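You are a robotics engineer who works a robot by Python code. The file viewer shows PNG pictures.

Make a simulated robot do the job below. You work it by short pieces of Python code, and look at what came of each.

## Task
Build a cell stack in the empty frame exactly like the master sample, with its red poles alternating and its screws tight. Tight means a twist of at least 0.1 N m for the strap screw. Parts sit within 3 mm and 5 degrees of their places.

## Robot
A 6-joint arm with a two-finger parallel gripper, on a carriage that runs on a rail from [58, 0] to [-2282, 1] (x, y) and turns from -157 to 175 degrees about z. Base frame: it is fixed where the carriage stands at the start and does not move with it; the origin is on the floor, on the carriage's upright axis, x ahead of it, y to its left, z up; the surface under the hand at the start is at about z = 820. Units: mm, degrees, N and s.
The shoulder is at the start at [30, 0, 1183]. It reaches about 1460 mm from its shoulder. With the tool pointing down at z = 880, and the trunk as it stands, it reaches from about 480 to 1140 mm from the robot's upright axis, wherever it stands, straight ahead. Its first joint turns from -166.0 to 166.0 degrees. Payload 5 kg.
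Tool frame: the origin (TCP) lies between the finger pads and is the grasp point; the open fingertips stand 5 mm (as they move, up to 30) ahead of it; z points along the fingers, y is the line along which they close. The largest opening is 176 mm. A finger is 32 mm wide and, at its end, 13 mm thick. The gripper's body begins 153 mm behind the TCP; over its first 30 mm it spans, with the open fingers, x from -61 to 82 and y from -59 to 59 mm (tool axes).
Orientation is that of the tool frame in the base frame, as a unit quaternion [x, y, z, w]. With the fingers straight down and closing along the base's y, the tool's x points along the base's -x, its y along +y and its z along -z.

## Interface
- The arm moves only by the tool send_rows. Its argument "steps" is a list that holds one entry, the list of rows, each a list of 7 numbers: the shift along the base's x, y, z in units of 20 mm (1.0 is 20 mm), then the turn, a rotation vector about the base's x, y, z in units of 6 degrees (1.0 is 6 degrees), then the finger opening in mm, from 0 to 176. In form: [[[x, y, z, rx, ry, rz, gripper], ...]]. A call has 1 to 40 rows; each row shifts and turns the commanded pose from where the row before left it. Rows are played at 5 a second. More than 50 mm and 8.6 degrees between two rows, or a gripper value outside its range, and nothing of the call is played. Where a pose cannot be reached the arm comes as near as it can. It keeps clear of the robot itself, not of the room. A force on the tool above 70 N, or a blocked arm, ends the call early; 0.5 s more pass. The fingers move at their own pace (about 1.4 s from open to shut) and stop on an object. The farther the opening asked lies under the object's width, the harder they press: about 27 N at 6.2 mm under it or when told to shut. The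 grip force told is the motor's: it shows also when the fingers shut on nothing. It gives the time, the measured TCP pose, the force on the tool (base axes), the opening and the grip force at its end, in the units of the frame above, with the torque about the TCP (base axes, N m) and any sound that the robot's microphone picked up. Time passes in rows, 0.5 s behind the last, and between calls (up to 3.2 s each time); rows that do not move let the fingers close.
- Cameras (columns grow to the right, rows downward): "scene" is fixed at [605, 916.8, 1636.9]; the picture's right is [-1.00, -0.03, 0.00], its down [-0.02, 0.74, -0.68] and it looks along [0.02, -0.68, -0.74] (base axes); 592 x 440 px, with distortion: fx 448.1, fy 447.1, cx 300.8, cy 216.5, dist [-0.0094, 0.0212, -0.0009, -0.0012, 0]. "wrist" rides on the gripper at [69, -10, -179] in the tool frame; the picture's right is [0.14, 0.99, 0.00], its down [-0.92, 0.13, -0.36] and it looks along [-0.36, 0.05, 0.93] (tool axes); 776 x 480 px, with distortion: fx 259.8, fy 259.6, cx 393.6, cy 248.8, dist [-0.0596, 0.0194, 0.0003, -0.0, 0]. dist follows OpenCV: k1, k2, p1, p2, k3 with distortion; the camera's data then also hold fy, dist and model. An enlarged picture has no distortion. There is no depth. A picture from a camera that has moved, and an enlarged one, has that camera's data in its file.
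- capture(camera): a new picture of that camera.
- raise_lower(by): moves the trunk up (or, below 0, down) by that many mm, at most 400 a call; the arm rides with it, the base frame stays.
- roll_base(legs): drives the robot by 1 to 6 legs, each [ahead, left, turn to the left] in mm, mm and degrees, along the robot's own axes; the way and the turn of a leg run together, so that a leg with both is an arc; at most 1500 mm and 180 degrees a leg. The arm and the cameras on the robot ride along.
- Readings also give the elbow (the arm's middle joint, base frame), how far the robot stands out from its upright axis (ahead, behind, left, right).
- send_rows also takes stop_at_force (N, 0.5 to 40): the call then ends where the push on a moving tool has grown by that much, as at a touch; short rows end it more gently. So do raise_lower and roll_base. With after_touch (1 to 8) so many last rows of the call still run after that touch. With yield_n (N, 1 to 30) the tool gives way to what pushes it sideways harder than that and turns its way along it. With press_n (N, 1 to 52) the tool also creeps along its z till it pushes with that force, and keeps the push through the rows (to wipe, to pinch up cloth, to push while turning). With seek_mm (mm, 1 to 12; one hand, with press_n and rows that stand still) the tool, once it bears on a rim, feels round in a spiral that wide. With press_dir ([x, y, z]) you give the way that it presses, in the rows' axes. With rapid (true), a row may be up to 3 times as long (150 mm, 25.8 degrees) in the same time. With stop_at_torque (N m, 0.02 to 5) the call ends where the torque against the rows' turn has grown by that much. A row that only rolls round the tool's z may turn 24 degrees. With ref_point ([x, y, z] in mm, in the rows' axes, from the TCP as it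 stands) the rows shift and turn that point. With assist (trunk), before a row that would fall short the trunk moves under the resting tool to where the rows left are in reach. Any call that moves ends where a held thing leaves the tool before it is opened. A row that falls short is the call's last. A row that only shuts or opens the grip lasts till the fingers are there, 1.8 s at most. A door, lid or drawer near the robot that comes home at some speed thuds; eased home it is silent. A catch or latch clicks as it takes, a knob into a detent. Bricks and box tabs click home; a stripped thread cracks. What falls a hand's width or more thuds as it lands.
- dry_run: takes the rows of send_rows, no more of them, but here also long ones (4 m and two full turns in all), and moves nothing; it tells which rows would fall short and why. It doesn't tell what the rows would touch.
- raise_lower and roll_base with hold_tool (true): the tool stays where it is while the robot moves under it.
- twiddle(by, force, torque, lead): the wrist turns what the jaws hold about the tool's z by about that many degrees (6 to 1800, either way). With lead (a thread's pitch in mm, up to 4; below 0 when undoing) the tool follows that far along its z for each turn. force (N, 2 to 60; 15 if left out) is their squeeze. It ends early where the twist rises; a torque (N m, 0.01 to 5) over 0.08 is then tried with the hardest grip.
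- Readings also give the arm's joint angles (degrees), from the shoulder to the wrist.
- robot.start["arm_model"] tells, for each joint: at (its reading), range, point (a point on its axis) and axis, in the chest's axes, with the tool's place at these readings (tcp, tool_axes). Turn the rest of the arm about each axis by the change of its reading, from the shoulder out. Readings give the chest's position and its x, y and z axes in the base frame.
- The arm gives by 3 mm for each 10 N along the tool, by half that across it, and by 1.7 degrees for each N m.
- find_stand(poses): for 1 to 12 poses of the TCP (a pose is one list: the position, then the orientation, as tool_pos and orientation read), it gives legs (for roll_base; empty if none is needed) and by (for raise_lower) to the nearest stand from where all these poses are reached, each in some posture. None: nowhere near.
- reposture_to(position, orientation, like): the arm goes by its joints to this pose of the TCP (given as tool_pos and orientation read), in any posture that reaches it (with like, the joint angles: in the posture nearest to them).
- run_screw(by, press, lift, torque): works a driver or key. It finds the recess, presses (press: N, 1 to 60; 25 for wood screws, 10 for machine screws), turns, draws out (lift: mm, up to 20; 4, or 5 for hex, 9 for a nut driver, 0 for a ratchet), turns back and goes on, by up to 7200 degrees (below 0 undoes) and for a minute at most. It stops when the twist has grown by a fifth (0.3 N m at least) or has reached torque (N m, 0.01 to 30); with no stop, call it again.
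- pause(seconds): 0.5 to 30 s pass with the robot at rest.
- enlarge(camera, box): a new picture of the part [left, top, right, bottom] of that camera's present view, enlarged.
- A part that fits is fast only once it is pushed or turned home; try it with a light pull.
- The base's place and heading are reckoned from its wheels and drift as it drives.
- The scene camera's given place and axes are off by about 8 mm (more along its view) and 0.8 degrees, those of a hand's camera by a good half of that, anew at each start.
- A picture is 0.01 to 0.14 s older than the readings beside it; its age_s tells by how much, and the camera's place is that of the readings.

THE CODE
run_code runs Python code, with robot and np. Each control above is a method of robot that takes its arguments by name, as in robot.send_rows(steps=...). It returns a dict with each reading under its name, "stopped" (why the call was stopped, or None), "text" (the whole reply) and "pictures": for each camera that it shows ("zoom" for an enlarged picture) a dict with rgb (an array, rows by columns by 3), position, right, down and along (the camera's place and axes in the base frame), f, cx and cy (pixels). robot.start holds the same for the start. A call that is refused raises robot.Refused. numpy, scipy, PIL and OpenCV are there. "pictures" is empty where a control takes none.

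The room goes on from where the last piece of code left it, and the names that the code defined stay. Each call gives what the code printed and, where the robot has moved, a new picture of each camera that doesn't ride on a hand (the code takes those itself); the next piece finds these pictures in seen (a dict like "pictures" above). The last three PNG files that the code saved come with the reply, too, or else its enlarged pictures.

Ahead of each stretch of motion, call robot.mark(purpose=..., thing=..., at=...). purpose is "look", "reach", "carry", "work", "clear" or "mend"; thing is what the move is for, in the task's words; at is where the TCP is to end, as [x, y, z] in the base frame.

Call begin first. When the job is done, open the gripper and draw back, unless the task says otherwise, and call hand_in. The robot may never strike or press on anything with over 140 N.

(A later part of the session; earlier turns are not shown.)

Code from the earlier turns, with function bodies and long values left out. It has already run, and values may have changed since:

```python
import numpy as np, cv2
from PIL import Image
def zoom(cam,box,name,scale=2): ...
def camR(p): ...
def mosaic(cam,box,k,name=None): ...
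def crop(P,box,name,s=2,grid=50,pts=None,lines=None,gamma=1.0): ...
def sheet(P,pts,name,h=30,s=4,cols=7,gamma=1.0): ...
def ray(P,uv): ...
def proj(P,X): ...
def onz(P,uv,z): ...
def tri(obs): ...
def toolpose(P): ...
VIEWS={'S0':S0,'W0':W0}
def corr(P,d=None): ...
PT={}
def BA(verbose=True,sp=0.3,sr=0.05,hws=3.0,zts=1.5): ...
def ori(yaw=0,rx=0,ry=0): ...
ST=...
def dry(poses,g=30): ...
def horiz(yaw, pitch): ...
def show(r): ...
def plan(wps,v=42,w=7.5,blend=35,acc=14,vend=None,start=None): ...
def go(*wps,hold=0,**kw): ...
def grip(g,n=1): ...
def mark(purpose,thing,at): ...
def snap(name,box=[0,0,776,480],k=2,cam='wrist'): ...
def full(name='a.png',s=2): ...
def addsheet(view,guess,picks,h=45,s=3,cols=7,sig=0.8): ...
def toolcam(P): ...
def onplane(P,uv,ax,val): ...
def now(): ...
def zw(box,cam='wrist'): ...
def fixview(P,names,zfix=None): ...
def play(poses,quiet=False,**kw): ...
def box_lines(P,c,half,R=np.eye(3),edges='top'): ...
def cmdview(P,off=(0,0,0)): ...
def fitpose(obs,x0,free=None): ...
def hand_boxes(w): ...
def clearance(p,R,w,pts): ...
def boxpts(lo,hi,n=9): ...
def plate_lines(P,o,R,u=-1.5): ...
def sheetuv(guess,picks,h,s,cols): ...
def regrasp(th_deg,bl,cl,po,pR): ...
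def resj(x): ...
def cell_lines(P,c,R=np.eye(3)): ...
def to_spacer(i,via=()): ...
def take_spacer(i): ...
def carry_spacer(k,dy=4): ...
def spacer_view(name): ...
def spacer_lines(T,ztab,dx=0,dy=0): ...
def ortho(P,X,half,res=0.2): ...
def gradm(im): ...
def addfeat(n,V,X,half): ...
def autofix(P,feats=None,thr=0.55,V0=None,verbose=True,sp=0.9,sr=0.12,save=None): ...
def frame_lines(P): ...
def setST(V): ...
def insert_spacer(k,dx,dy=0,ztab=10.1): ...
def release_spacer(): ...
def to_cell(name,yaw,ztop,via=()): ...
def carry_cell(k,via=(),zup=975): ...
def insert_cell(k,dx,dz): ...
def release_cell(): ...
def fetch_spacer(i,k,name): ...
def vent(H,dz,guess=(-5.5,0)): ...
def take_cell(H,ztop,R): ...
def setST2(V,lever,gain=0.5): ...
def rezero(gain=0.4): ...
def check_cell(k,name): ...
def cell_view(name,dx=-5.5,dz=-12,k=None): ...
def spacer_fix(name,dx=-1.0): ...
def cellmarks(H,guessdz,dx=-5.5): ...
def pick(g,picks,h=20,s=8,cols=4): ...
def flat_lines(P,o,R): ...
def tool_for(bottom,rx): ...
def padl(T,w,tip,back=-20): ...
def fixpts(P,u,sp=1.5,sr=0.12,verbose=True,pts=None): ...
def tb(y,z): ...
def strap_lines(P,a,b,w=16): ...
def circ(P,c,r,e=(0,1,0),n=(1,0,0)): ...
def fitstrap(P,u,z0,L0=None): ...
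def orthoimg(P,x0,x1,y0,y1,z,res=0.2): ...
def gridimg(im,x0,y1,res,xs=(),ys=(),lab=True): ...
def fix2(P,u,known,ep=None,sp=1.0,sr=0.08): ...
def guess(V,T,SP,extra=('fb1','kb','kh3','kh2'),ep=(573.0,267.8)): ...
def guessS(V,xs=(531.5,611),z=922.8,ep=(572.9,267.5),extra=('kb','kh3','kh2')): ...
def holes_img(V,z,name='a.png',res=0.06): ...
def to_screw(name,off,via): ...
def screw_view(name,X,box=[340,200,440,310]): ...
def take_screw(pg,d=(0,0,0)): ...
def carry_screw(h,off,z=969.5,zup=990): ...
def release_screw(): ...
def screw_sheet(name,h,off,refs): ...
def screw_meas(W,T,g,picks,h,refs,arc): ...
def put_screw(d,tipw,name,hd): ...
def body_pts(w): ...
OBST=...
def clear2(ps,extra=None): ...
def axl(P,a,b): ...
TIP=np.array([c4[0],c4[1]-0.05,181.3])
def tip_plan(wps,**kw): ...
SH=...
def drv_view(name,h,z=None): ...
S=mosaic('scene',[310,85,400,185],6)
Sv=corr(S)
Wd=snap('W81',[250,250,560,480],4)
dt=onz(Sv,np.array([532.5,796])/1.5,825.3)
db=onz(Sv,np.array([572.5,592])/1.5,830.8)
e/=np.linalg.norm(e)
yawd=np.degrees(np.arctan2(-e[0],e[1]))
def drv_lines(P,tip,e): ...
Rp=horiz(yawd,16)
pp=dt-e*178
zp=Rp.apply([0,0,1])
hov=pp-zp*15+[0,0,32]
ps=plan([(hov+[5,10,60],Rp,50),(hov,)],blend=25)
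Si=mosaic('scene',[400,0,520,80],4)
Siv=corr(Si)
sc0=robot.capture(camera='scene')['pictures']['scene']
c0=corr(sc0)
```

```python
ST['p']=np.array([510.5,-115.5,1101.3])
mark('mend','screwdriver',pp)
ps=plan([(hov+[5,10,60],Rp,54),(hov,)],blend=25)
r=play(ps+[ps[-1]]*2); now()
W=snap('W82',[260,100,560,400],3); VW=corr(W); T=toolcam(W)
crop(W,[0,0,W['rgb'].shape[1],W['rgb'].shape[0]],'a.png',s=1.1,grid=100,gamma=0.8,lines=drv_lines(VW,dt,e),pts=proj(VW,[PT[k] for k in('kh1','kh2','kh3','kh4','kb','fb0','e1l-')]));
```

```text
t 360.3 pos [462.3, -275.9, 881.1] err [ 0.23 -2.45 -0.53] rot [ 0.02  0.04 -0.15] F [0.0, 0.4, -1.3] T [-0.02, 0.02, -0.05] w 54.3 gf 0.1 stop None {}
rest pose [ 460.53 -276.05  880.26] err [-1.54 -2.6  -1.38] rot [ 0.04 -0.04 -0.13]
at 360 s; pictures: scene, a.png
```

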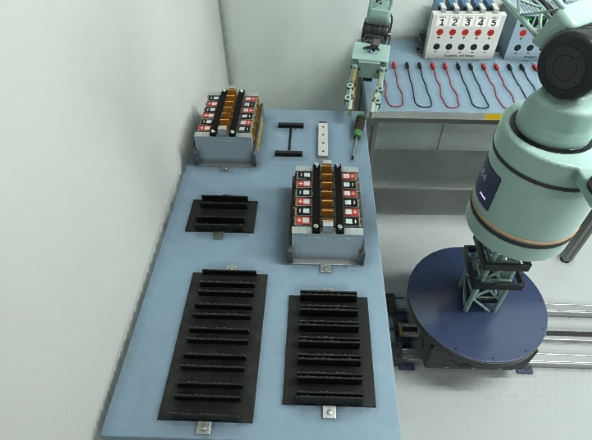

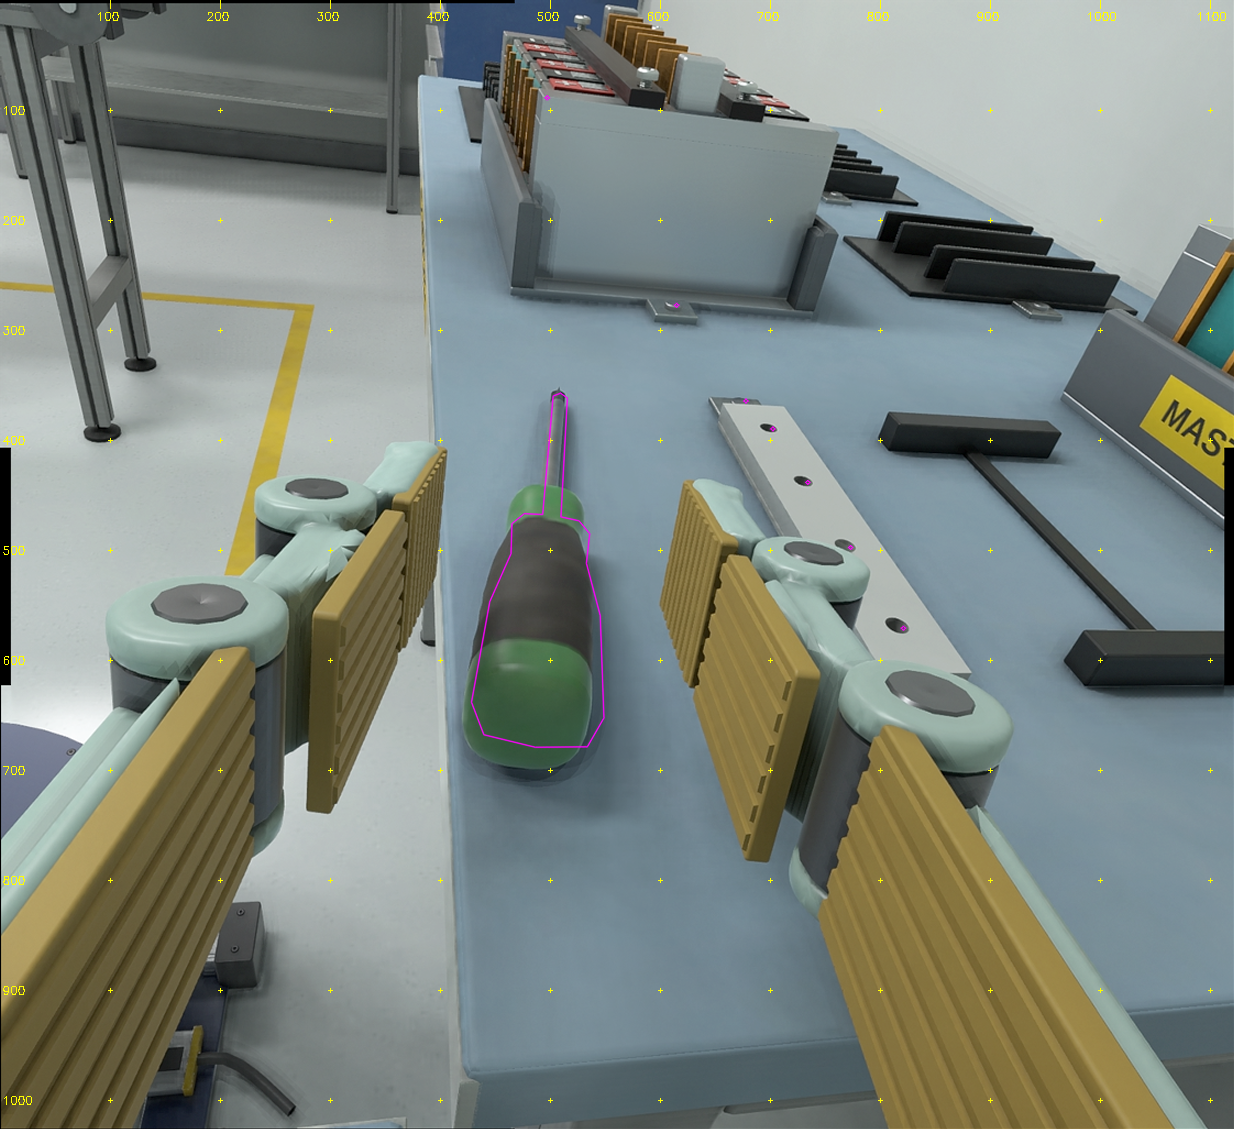

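```python
ST['p']=np.array([462.3,-276.0,880.7])
pp=np.array([465.0,-259.2,845.8]); Rp=horiz(-10.2,16)
r=go((pp,Rp),v=12,vend=4,stop_at_force=6)
r=play([(ST['p'],ST['R'],g) for g in(38,0,0)]); now()
W=snap('W83',[260,100,560,400],3); T=toolcam(W)
pq=np.array([504.0,-252.0,845.8]); Rq=horiz(2.0,16)
print(clear2([(pq,Rq,44),(pq+[0,0,-5],horiz(2,5),44)]))
if ST['last']['width']>28:
    r=go((pp+[2,0,1.5],),(pq+[-2,0,1.5],Rq),(pq,),v=10,w=3.5,acc=4,blend=2,hold=1,stop_at_force=10); now()
W=snap('W84',[260,100,560,400],3); T=toolcam(W); VW=corr(W)
a=crop(VIEWS['W83'],[300,250,750,750],None,s=1.6,grid=0,gamma=0.8); b=crop(W,[300,250,750,750],None,s=1.6,grid=0,gamma=0.8); Image.fromarray(np.hstack([a,b])).save('a.png')
S=mosaic('scene',[310,70,400,175],6); Sv=corr(S); crop(S,[0,0,S['rgb'].shape[1],S['rgb'].shape[0]],'b.png',s=1.5,grid=50,gamma=0.8);
```

```text
t 362.4 pos [465.0, -257.9, 846.2] err [0.  1.3 0.4] rot [-0.03 -0.01  0.24] F [-0.2, 0.9, 0.1] T [0.05, -0.05, -0.03] w 54.3 gf 0.1 stop None {}
t 363.6 pos [465.0, -257.9, 846.3] err [0.  1.3 0.5] rot [-0.1  -0.03  0.42] F [-0.4, -0.1, -0.2] T [0.04, -0.03, 0.01] w 30.4 gf 26.6 stop None {}
rest pose [ 464.24 -258.94  846.04] err [-0.76  0.26  0.24] rot [-0.08 -0.16  0.25]
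{'table': (3.0, 1, 0), 'bench': (9.5, 1, 8), 'frame': (254.5, 0, 0), 'stack': (268.5, 0, 0), 'block': (11.6, 0, 2), 'rack': (90.6, 0, 2), 'master': (205.4, 0, 4), 'instr': (193.8, 1, 8), 'wall': (361.7, 1, 8)}
t 365.9 pos [504.7, -252.4, 846.2] err [ 0.7 -0.4  0.4] rot [-0.1  -0.04  0.2 ] F [0.3, -0.2, -1.4] T [-0.04, 0.0, 0.04] w 30.4 gf 26.4 stop None {}
rest pose [ 504.74 -251.27  845.88] err [0.74 0.73 0.08] rot [-0.02 -0.14  0.15]
at 366 s; pictures: scene, a.png, b.png
```

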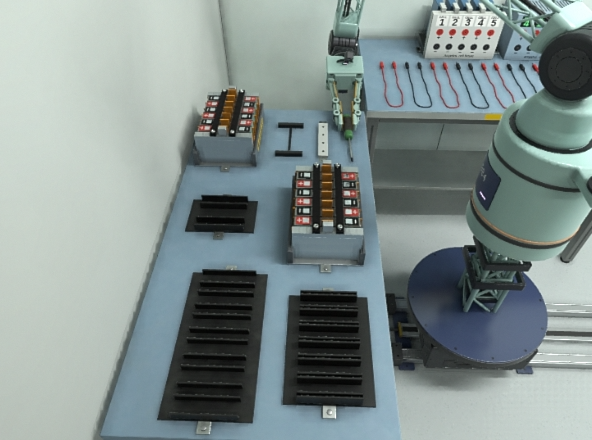

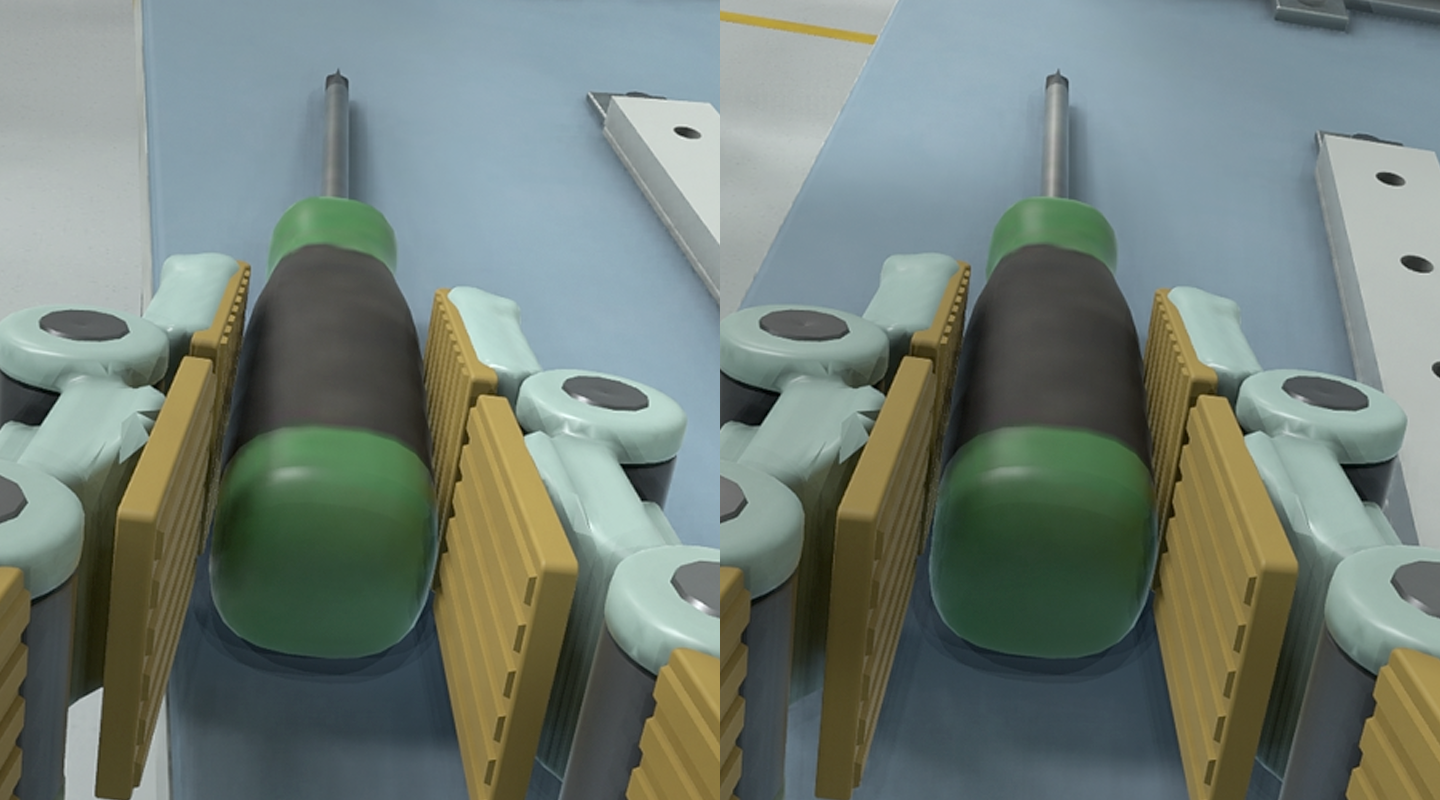

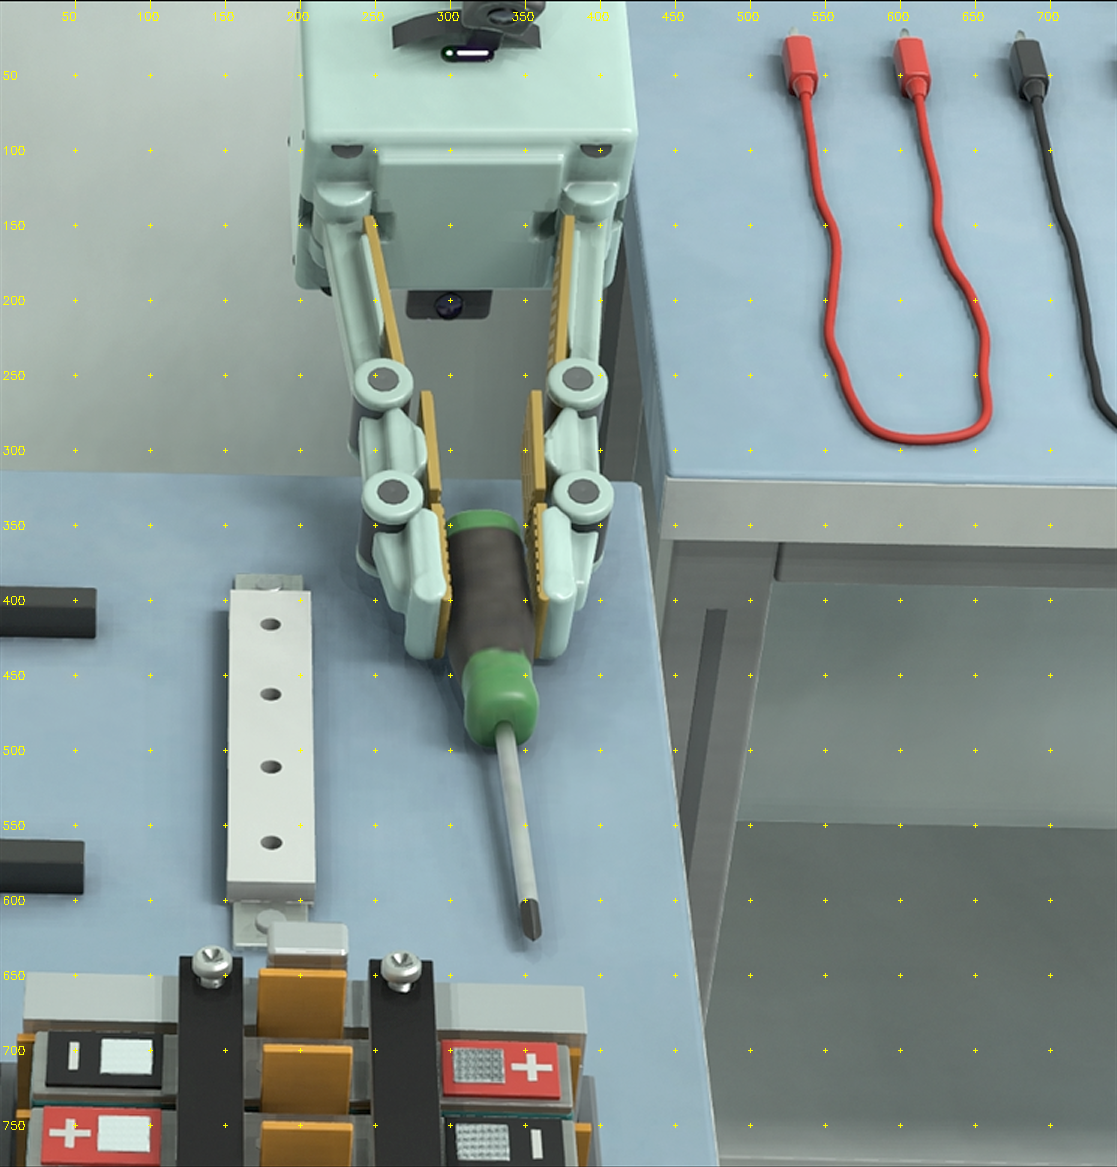

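```python
import inspect
print(ST['p'], ST['R'].as_quat(), ST['g'])
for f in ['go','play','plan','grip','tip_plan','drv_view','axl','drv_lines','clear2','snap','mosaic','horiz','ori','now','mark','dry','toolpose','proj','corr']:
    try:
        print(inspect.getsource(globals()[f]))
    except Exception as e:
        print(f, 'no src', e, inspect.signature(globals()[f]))
print(TIP, SH)
```

```text
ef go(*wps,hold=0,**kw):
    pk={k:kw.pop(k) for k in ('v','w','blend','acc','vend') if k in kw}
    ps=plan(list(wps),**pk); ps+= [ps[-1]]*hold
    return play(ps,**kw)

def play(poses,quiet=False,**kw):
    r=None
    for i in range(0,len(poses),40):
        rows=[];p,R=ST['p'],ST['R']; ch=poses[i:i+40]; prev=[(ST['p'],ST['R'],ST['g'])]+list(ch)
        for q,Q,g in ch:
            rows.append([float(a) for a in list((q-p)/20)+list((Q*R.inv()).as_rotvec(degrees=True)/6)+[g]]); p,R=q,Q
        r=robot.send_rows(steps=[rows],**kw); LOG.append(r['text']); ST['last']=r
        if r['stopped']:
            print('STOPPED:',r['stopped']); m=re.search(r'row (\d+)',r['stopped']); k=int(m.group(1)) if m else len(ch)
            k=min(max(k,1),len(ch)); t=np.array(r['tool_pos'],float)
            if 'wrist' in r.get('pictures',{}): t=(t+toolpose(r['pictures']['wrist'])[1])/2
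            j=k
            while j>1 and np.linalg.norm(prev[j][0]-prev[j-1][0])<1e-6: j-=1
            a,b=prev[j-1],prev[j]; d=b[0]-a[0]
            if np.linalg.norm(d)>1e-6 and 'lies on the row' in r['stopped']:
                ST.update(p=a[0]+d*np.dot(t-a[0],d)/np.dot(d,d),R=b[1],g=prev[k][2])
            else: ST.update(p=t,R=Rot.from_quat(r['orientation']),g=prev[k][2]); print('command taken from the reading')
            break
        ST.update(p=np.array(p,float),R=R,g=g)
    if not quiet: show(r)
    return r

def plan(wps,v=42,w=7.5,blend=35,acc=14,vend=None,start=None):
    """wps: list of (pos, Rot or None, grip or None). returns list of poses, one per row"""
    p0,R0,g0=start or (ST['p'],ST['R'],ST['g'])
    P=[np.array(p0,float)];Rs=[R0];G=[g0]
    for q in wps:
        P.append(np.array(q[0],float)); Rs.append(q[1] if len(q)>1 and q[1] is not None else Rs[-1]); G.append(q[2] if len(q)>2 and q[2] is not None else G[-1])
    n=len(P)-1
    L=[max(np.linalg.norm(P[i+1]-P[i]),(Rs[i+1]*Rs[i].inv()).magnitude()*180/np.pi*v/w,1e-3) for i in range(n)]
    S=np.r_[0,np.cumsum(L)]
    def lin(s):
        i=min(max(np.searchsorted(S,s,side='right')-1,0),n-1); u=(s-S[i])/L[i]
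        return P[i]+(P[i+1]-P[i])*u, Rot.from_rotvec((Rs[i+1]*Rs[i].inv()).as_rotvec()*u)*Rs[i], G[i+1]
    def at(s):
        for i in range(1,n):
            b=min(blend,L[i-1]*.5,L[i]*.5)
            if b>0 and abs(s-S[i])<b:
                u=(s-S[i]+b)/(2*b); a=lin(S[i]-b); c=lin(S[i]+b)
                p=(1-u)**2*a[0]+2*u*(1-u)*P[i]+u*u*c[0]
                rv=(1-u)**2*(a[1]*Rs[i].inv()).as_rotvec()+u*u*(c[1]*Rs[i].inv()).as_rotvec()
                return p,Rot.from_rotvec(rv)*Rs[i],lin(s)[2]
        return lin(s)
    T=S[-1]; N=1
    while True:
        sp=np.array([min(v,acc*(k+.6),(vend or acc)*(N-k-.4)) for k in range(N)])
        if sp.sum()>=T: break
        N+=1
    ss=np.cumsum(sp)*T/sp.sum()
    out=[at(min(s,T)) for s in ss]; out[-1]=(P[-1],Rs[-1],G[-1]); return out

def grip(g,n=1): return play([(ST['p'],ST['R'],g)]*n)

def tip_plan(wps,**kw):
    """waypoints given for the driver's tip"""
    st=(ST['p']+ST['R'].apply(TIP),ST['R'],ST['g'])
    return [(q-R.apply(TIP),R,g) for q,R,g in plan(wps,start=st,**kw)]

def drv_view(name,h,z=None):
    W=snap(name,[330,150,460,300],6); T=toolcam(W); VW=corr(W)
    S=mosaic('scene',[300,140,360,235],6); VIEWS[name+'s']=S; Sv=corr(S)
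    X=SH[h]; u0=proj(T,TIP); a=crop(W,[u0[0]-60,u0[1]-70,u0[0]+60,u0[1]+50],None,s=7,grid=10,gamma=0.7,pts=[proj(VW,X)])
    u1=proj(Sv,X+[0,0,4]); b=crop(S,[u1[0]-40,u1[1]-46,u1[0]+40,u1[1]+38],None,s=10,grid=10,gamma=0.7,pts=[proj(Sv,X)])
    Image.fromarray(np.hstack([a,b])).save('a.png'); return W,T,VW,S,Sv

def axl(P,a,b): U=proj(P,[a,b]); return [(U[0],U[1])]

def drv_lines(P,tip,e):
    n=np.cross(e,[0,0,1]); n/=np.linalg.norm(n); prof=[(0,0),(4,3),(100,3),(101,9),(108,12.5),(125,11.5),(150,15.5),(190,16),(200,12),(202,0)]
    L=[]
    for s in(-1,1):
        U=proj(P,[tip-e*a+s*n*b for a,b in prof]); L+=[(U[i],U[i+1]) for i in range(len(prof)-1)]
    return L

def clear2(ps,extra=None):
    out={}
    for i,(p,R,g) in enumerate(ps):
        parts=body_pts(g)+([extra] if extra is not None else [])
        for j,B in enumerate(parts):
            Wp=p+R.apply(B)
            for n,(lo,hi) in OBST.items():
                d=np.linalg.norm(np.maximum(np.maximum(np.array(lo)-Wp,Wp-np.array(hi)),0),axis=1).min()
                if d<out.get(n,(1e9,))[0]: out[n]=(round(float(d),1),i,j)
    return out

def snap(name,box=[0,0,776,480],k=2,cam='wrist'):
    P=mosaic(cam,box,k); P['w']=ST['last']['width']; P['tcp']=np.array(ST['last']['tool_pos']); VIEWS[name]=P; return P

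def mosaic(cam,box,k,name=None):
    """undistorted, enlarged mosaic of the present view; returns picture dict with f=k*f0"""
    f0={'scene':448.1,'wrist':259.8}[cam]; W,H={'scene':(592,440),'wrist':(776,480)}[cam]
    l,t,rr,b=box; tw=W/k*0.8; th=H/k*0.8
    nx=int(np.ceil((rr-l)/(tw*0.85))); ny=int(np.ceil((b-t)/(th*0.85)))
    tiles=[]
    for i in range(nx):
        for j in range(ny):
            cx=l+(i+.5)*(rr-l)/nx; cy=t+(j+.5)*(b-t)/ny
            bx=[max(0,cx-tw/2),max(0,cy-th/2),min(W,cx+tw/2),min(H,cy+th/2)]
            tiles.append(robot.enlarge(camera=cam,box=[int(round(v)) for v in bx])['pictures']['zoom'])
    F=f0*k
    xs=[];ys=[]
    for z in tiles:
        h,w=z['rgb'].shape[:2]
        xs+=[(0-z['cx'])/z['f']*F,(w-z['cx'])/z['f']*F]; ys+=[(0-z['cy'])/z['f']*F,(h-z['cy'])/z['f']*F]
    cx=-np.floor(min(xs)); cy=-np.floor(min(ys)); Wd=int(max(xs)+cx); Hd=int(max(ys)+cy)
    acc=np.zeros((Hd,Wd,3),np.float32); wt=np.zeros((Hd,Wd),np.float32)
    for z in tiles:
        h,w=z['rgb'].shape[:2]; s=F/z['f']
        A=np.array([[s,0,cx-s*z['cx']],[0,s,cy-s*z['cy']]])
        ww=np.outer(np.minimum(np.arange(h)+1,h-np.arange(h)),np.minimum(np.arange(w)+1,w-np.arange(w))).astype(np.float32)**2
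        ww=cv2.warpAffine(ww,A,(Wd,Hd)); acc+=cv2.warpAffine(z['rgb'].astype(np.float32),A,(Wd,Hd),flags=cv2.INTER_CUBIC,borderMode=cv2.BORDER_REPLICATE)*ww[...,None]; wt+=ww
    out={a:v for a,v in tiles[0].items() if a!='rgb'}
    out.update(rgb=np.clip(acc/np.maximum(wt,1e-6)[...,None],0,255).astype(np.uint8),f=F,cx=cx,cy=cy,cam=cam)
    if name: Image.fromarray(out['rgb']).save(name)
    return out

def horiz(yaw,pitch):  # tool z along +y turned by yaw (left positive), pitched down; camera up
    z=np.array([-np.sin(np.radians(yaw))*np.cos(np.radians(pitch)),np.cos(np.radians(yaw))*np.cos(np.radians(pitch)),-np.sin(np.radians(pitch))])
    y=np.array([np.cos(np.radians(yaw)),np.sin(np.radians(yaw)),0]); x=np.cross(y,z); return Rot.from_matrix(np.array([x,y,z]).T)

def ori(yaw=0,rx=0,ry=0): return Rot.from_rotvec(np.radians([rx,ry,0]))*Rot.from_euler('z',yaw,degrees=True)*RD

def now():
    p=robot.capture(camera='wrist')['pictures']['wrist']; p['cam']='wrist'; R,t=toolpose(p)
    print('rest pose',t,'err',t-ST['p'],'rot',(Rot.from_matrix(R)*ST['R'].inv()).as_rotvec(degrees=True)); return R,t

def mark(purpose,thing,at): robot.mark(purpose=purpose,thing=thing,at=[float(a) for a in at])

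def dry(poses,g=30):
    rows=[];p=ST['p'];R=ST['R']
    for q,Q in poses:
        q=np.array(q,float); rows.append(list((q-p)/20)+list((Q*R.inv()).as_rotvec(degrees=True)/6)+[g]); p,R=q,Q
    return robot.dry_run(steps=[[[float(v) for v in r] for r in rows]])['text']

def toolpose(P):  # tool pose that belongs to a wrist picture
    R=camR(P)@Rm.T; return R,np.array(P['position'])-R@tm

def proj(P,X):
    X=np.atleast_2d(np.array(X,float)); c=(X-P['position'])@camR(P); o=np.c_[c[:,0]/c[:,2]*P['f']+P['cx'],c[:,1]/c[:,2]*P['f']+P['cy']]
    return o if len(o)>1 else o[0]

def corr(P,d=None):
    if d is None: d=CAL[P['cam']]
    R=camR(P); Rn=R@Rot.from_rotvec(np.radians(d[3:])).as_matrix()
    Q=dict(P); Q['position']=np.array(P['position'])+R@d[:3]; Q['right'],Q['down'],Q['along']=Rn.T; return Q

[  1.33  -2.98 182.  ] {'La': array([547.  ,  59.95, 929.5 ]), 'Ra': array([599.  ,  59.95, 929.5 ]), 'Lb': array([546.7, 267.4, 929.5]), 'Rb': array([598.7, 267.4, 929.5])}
at 366 s; pictures: none, as the robot has not moved
```

```python
print(ST['p'], ST['g'], ST['last']['text'])
W=snap('d_now',[250,60,540,330],4); T=toolcam(W)
Image.fromarray(W['rgb']).save('a.png')
S=mosaic('scene',[250,20,450,200],5); Image.fromarray(S['rgb']).save('b.png')
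```

```text
[ 504.  -252.   845.8] 0 clock: 365.9
tool_pos: [504.7, -252.4, 846.2]
orientation: [0.554, 0.576, 0.417, -0.433]
force: [0.3, -0.2, -1.4]
torque: [-0.04, 0.0, 0.04]
width: 30.4
gripper_force: 26.4
joint angles: [49.6, 67.3, 0.0, 101.7, 36.9, 82.6, 6.8]
elbow: [432.3, -470.7, 1392.2]
joints allow a turn about the tool's z of: [160.0, -180.0]
trunk travel left (down, up): [-150.0, 200.0]
robot x, y, heading: [2.1, -0.9, -0.1]
stands out: [573.0, 2512.0, 341.0, 624.0]
chest position: [0.0, 1.5, 1182.4]
chest axes: [[1.0, -0.0001, -0.0001], [0.0001, 1.0, 0.0], [0.0001, 0.0, 1.0]]
at 366 s; pictures: a.png, b.png
```

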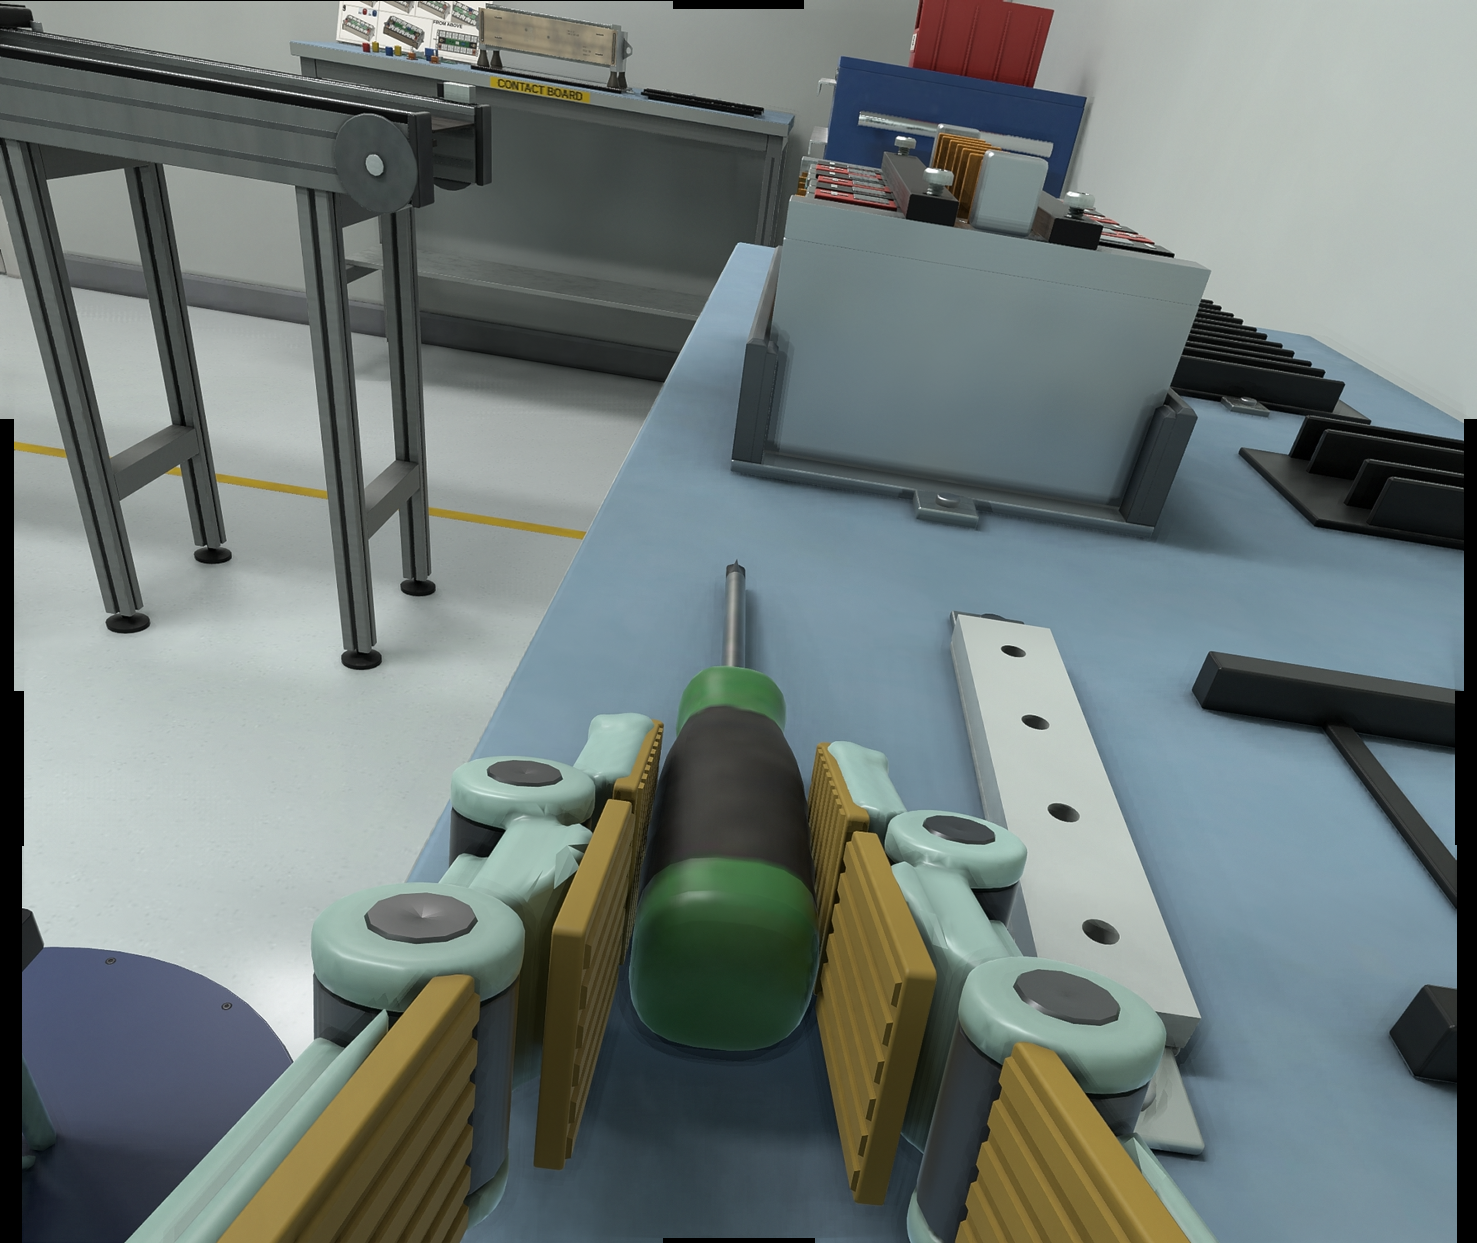

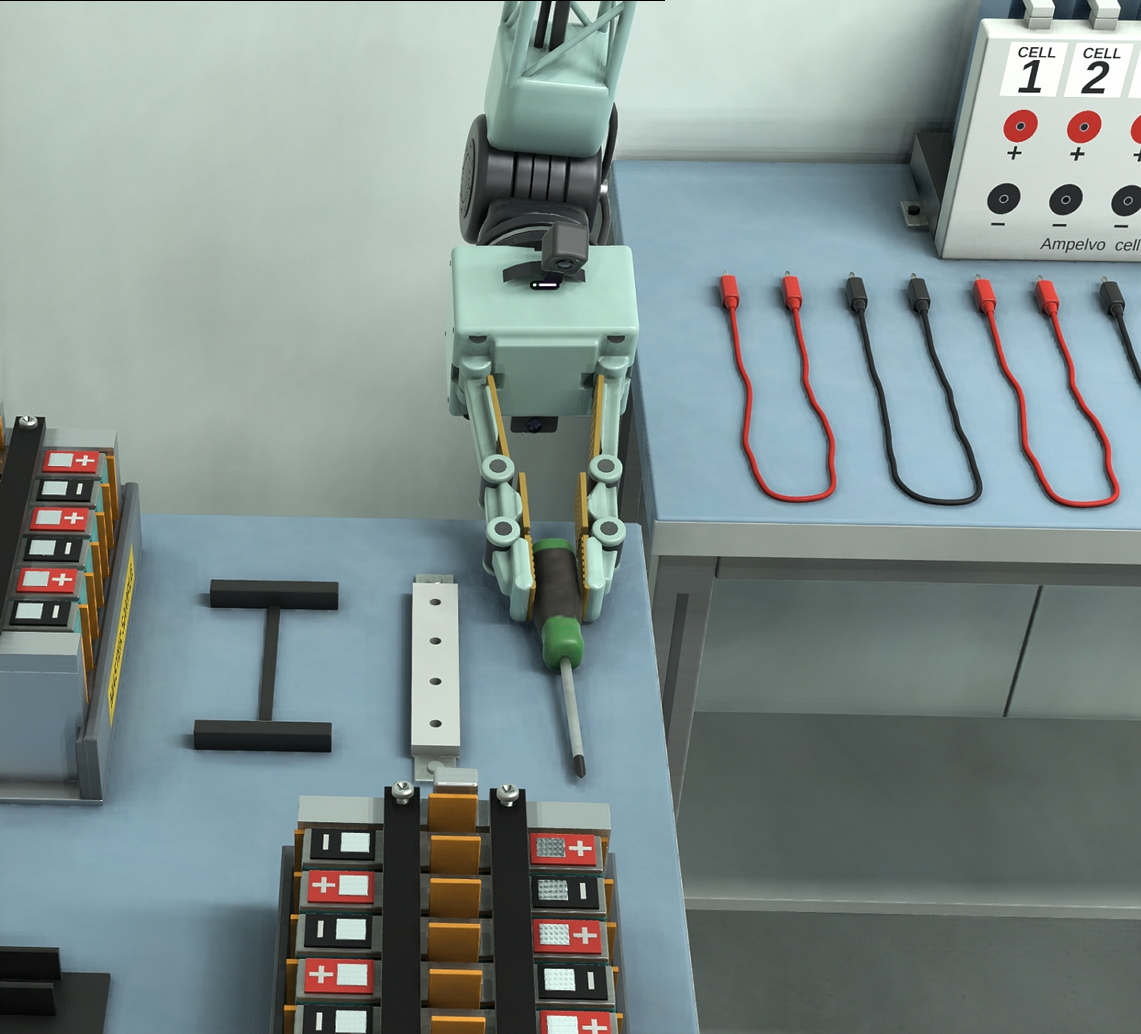

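```python
tgt=np.array([504.3,-255,840.8]); Rt=horiz(2,5)
ps=plan([(tgt,Rt,44)],v=14,w=2.5)
print(len(ps),clear2(ps))
mark('mend','screwdriver',tgt)
play([(ST['p'],ST['R'],44)]*2+ps+[ps[-1]],stop_at_force=10)
W=snap('d_now2',[300,100,480,330],5); T=toolcam(W)
crop(W,[0,0,W['rgb'].shape[1],W['rgb'].shape[0]],'a.png',s=1,grid=100,lines=axl(T,(-6,0,-18),(0,0,182)),pts=[proj(T,(0,0,182))])
now()
```

```text
6 {'table': (3.0, 3, 1), 'bench': (9.7, 5, 8), 'frame': (255.0, 0, 0), 'stack': (269.0, 0, 0), 'block': (11.3, 5, 2), 'rack': (90.5, 5, 2), 'master': (205.5, 0, 4), 'instr': (192.8, 5, 8), 'wall': (361.4, 5, 8)}
t 368.4 pos [505.6, -254.4, 839.4] err [ 1.3  0.6 -1.4] rot [ 0.01 -0.07  0.36] F [0.0, -0.5, -0.3] T [0.06, 0.04, 0.08] w 44.0 gf 0.1 stop None {}
rest pose [ 505.   -256.01  839.48] err [ 0.7  -1.01 -1.32] rot [ 0.01 -0.07  0.37]
at 368 s; pictures: scene, a.png
```

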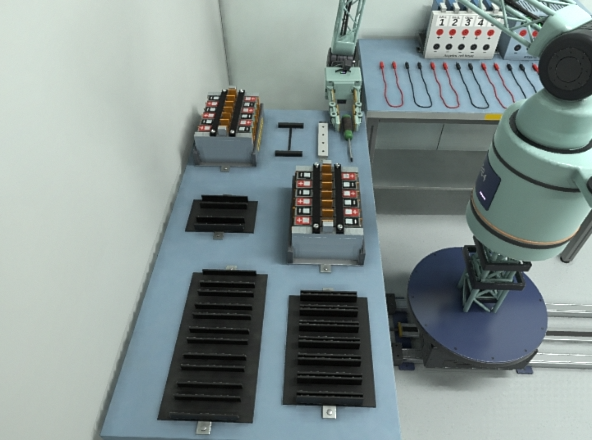

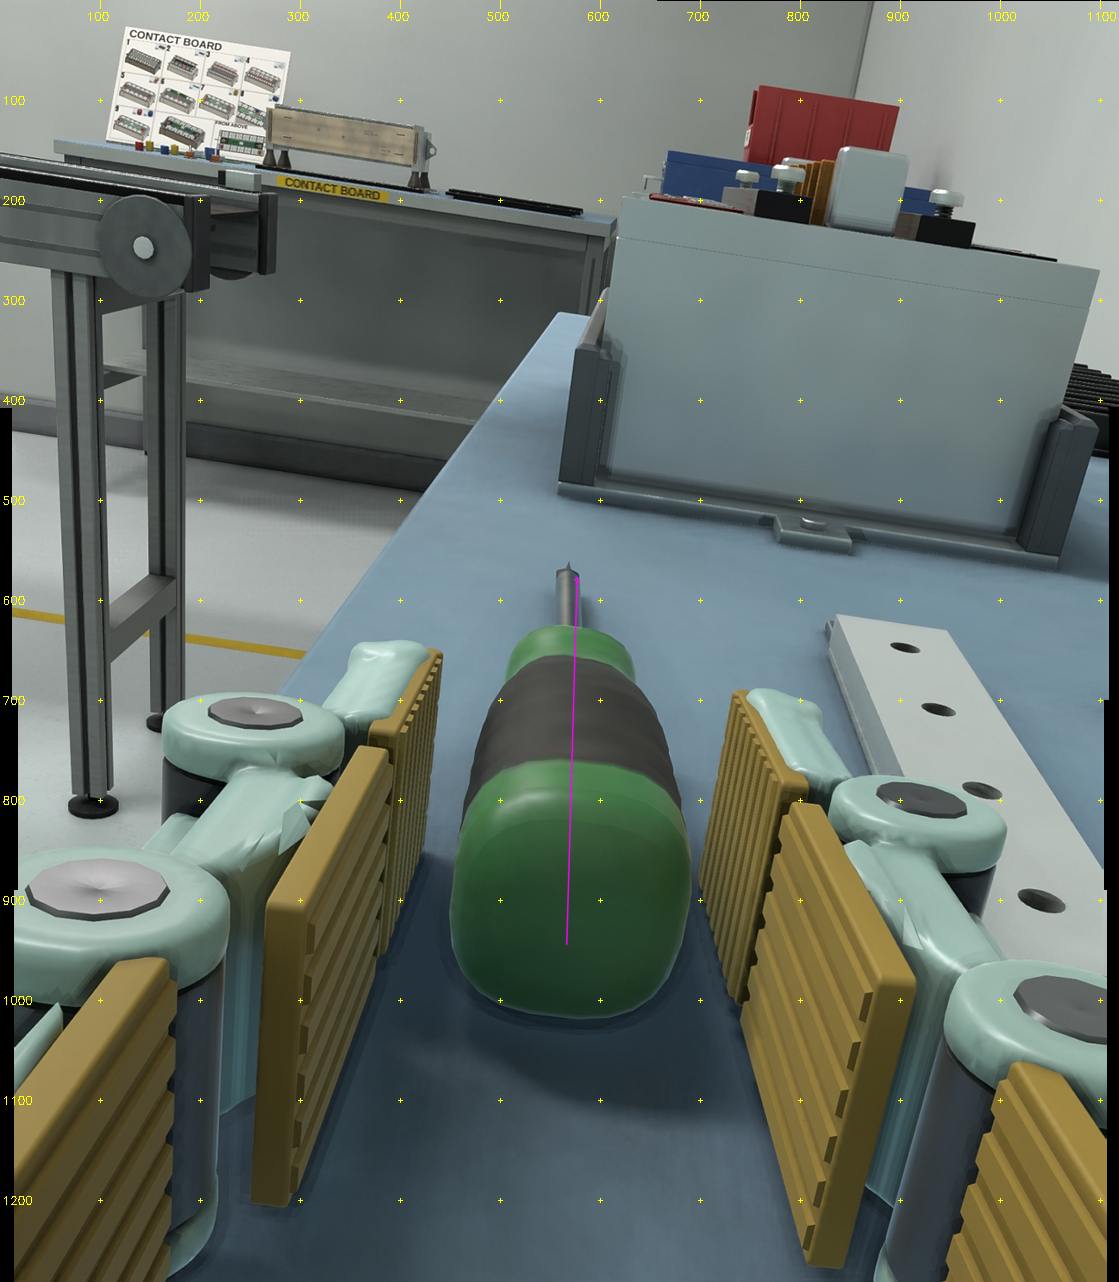

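```python
VW=corr(W)
S=mosaic('scene',[325,110,375,175],6); Sv=corr(S)
tipw=ST['p']+ST['R'].apply([0,0,182])
u1=proj(Sv,tipw); b=crop(S,[u1[0]-40,u1[1]-50,u1[0]+40,u1[1]+30],None,s=10,grid=10,gamma=0.8,pts=[u1])
u0=proj(T,[0,0,182]); a=crop(W,[u0[0]-50,u0[1]-50,u0[0]+30,u0[1]+30],None,s=10,grid=10,gamma=0.8,pts=[u0])
Image.fromarray(np.hstack([a,b])).save('a.png'); print(u0,u1)
```

```text
[576.57 579.1 ] [243.73 394.03]
at 368 s; pictures: a.png
```

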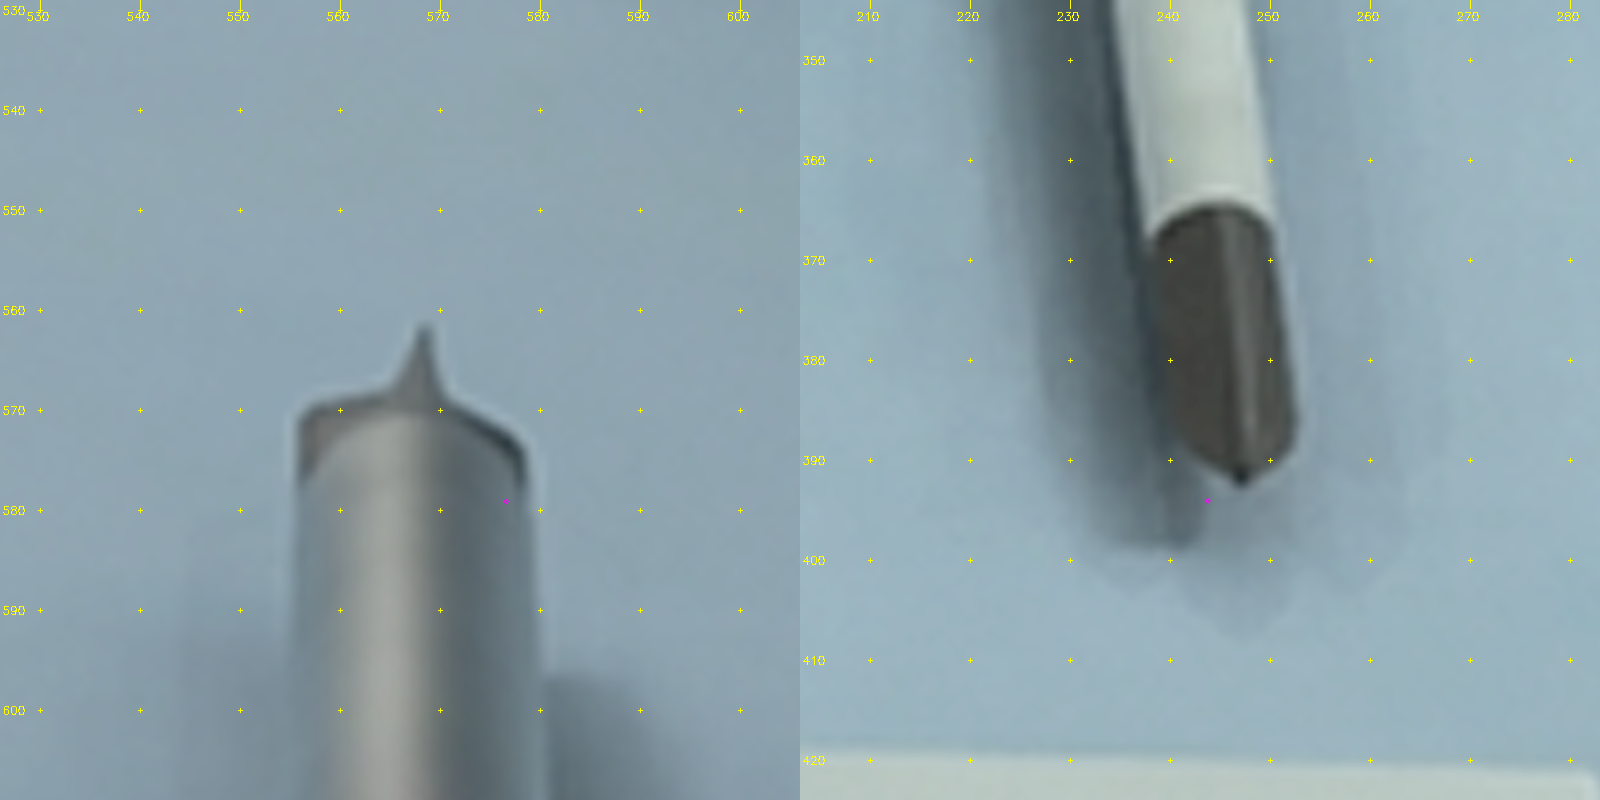

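```python
X,e=tri([(VW,(567.4,570)),(Sv,(247.2,392.3))]); print(X,e)
Rr,tt=toolpose(W); print(Rr.T@(X-tt))
o,d=ray(T,(567.4,570)); print(o+d*(182-o[2])/d[2])
```

```text
[495.56 -74.55 825.52] [0.78, 0.78]
[  1.9   -1.95 182.22]
[  2.05  -2.72 182.  ]
at 368 s; pictures: none, as the robot has not moved
```

```python
R2=horiz(2.75,4.5); p2=ST['p']+np.array([0,0,0.0])
print(clear2([(p2+[0.7,-1,-1.3],R2,30)]))
mark('reach','screwdriver',p2)
play([(p2,R2,39),(p2,R2,36),(p2,R2,0),(p2,R2,0),(p2,R2,0)])
W=snap('d_now3',[300,100,480,330],5); T=toolcam(W); VW=corr(W)
u0=proj(T,[0,0,182]); a=crop(W,[u0[0]-50,u0[1]-50,u0[0]+30,u0[1]+30],None,s=10,grid=10,gamma=0.8,pts=[u0])
b=crop(W,[200,480,1000,1280],None,s=1,grid=100,lines=axl(T,(-5,0,-18),(0,0,182)))
Image.fromarray(np.hstack([a,b])).save('a.png'); now()
```

```text
{'table': (2.0, 0, 1), 'bench': (11.9, 0, 8), 'frame': (260.5, 0, 0), 'stack': (274.5, 0, 0), 'block': (17.5, 0, 2), 'rack': (96.6, 0, 2), 'master': (204.3, 0, 4), 'instr': (197.1, 0, 8), 'wall': (356.3, 0, 8)}
t 369.8 pos [505.6, -254.3, 840.4] err [ 1.3  0.7 -0.4] rot [-0.08 -0.12  0.12] F [-0.8, 1.3, 0.6] T [-0.07, 0.01, 0.0] w 29.9 gf 26.9 stop None {}
rest pose [ 505.58 -254.89  840.72] err [ 1.28  0.11 -0.08] rot [-0.08 -0.03  0.19]
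at 370 s; pictures: scene, a.png
```

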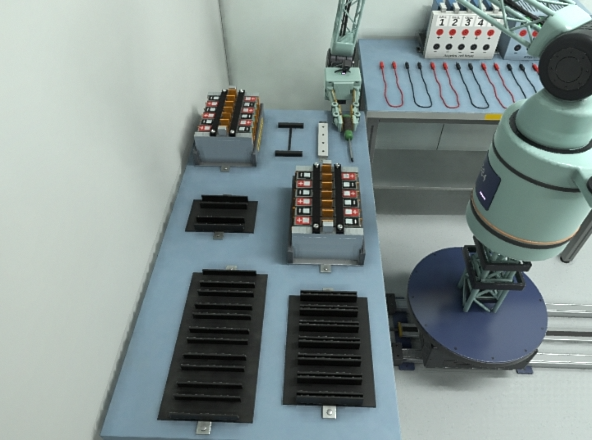

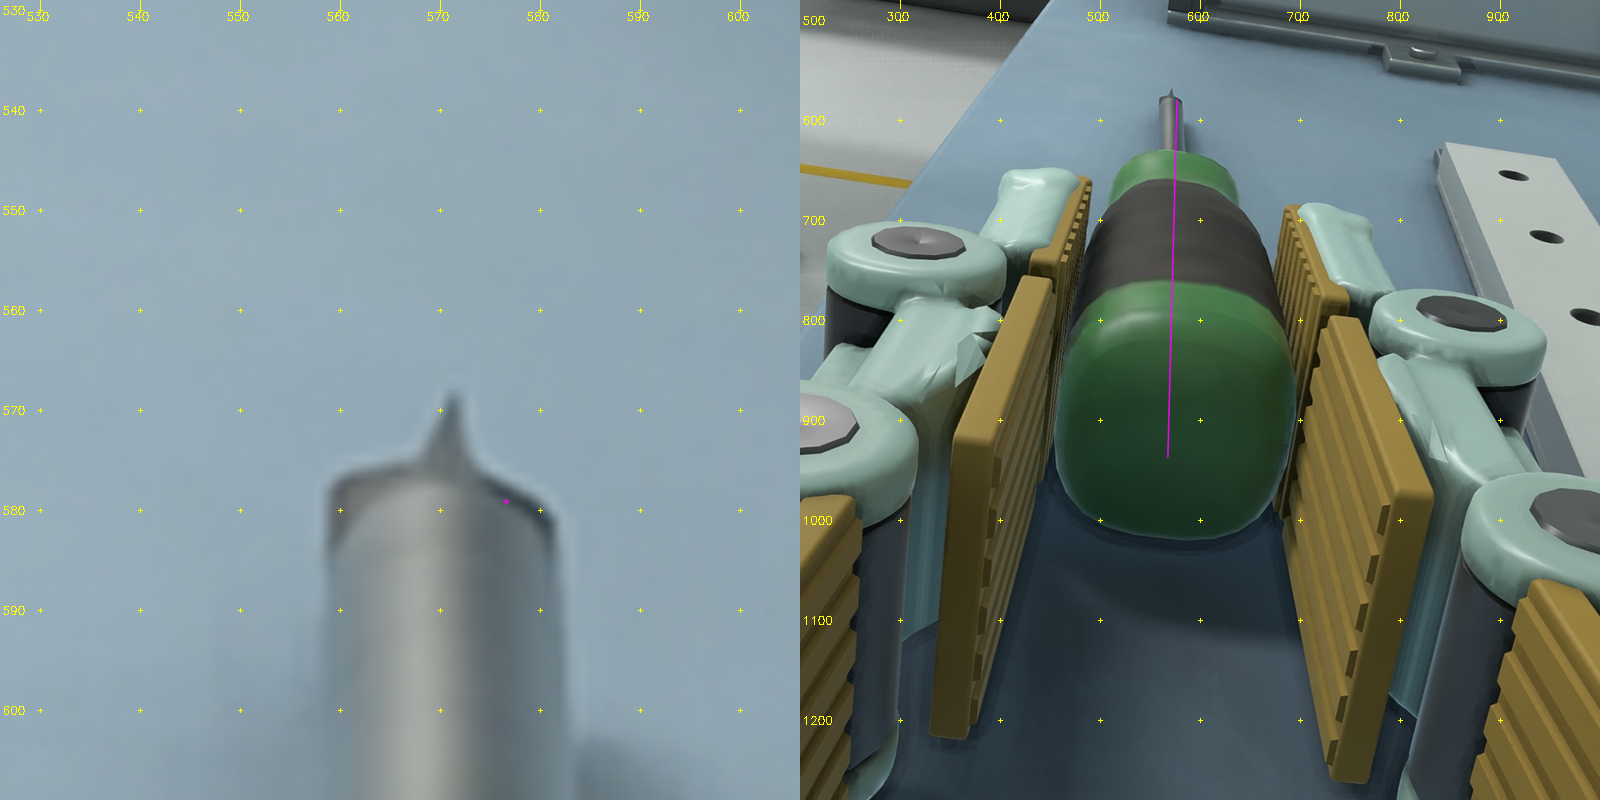

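```python
o,d=ray(T,(570.3,577)); TIP=o+d*(182-o[2])/d[2]; print(TIP)
tg=ST['p']+[0,4,45]
mark('carry','screwdriver',tg)
go((tg,None,0),v=9,acc=5,hold=1)
W=snap('d_now4',[300,100,480,330],5); T=toolcam(W); VW=corr(W)
u0=proj(T,[0,0,182]); a=crop(W,[u0[0]-50,u0[1]-50,u0[0]+30,u0[1]+30],None,s=10,grid=10,gamma=0.8,pts=[u0])
b=crop(W,[200,480,1000,1280],None,s=1,grid=100,lines=axl(T,(-5,0,-18),(0,0,182)))
Image.fromarray(np.hstack([a,b])).save('a.png'); now()
```

```text
[  0.32  -1.72 182.  ]
t 371.6 pos [504.5, -250.1, 885.2] err [ 0.2  0.9 -0.6] rot [-0.2  -0.13  0.01] F [0.2, 0.3, -0.5] T [-0.09, -0.01, 0.0] w 29.9 gf 26.5 stop None {}
rest pose [ 504.46 -250.8   886.61] err [0.16 0.2  0.81] rot [ 0.05 -0.08  0.09]
at 372 s; pictures: scene, a.png
```

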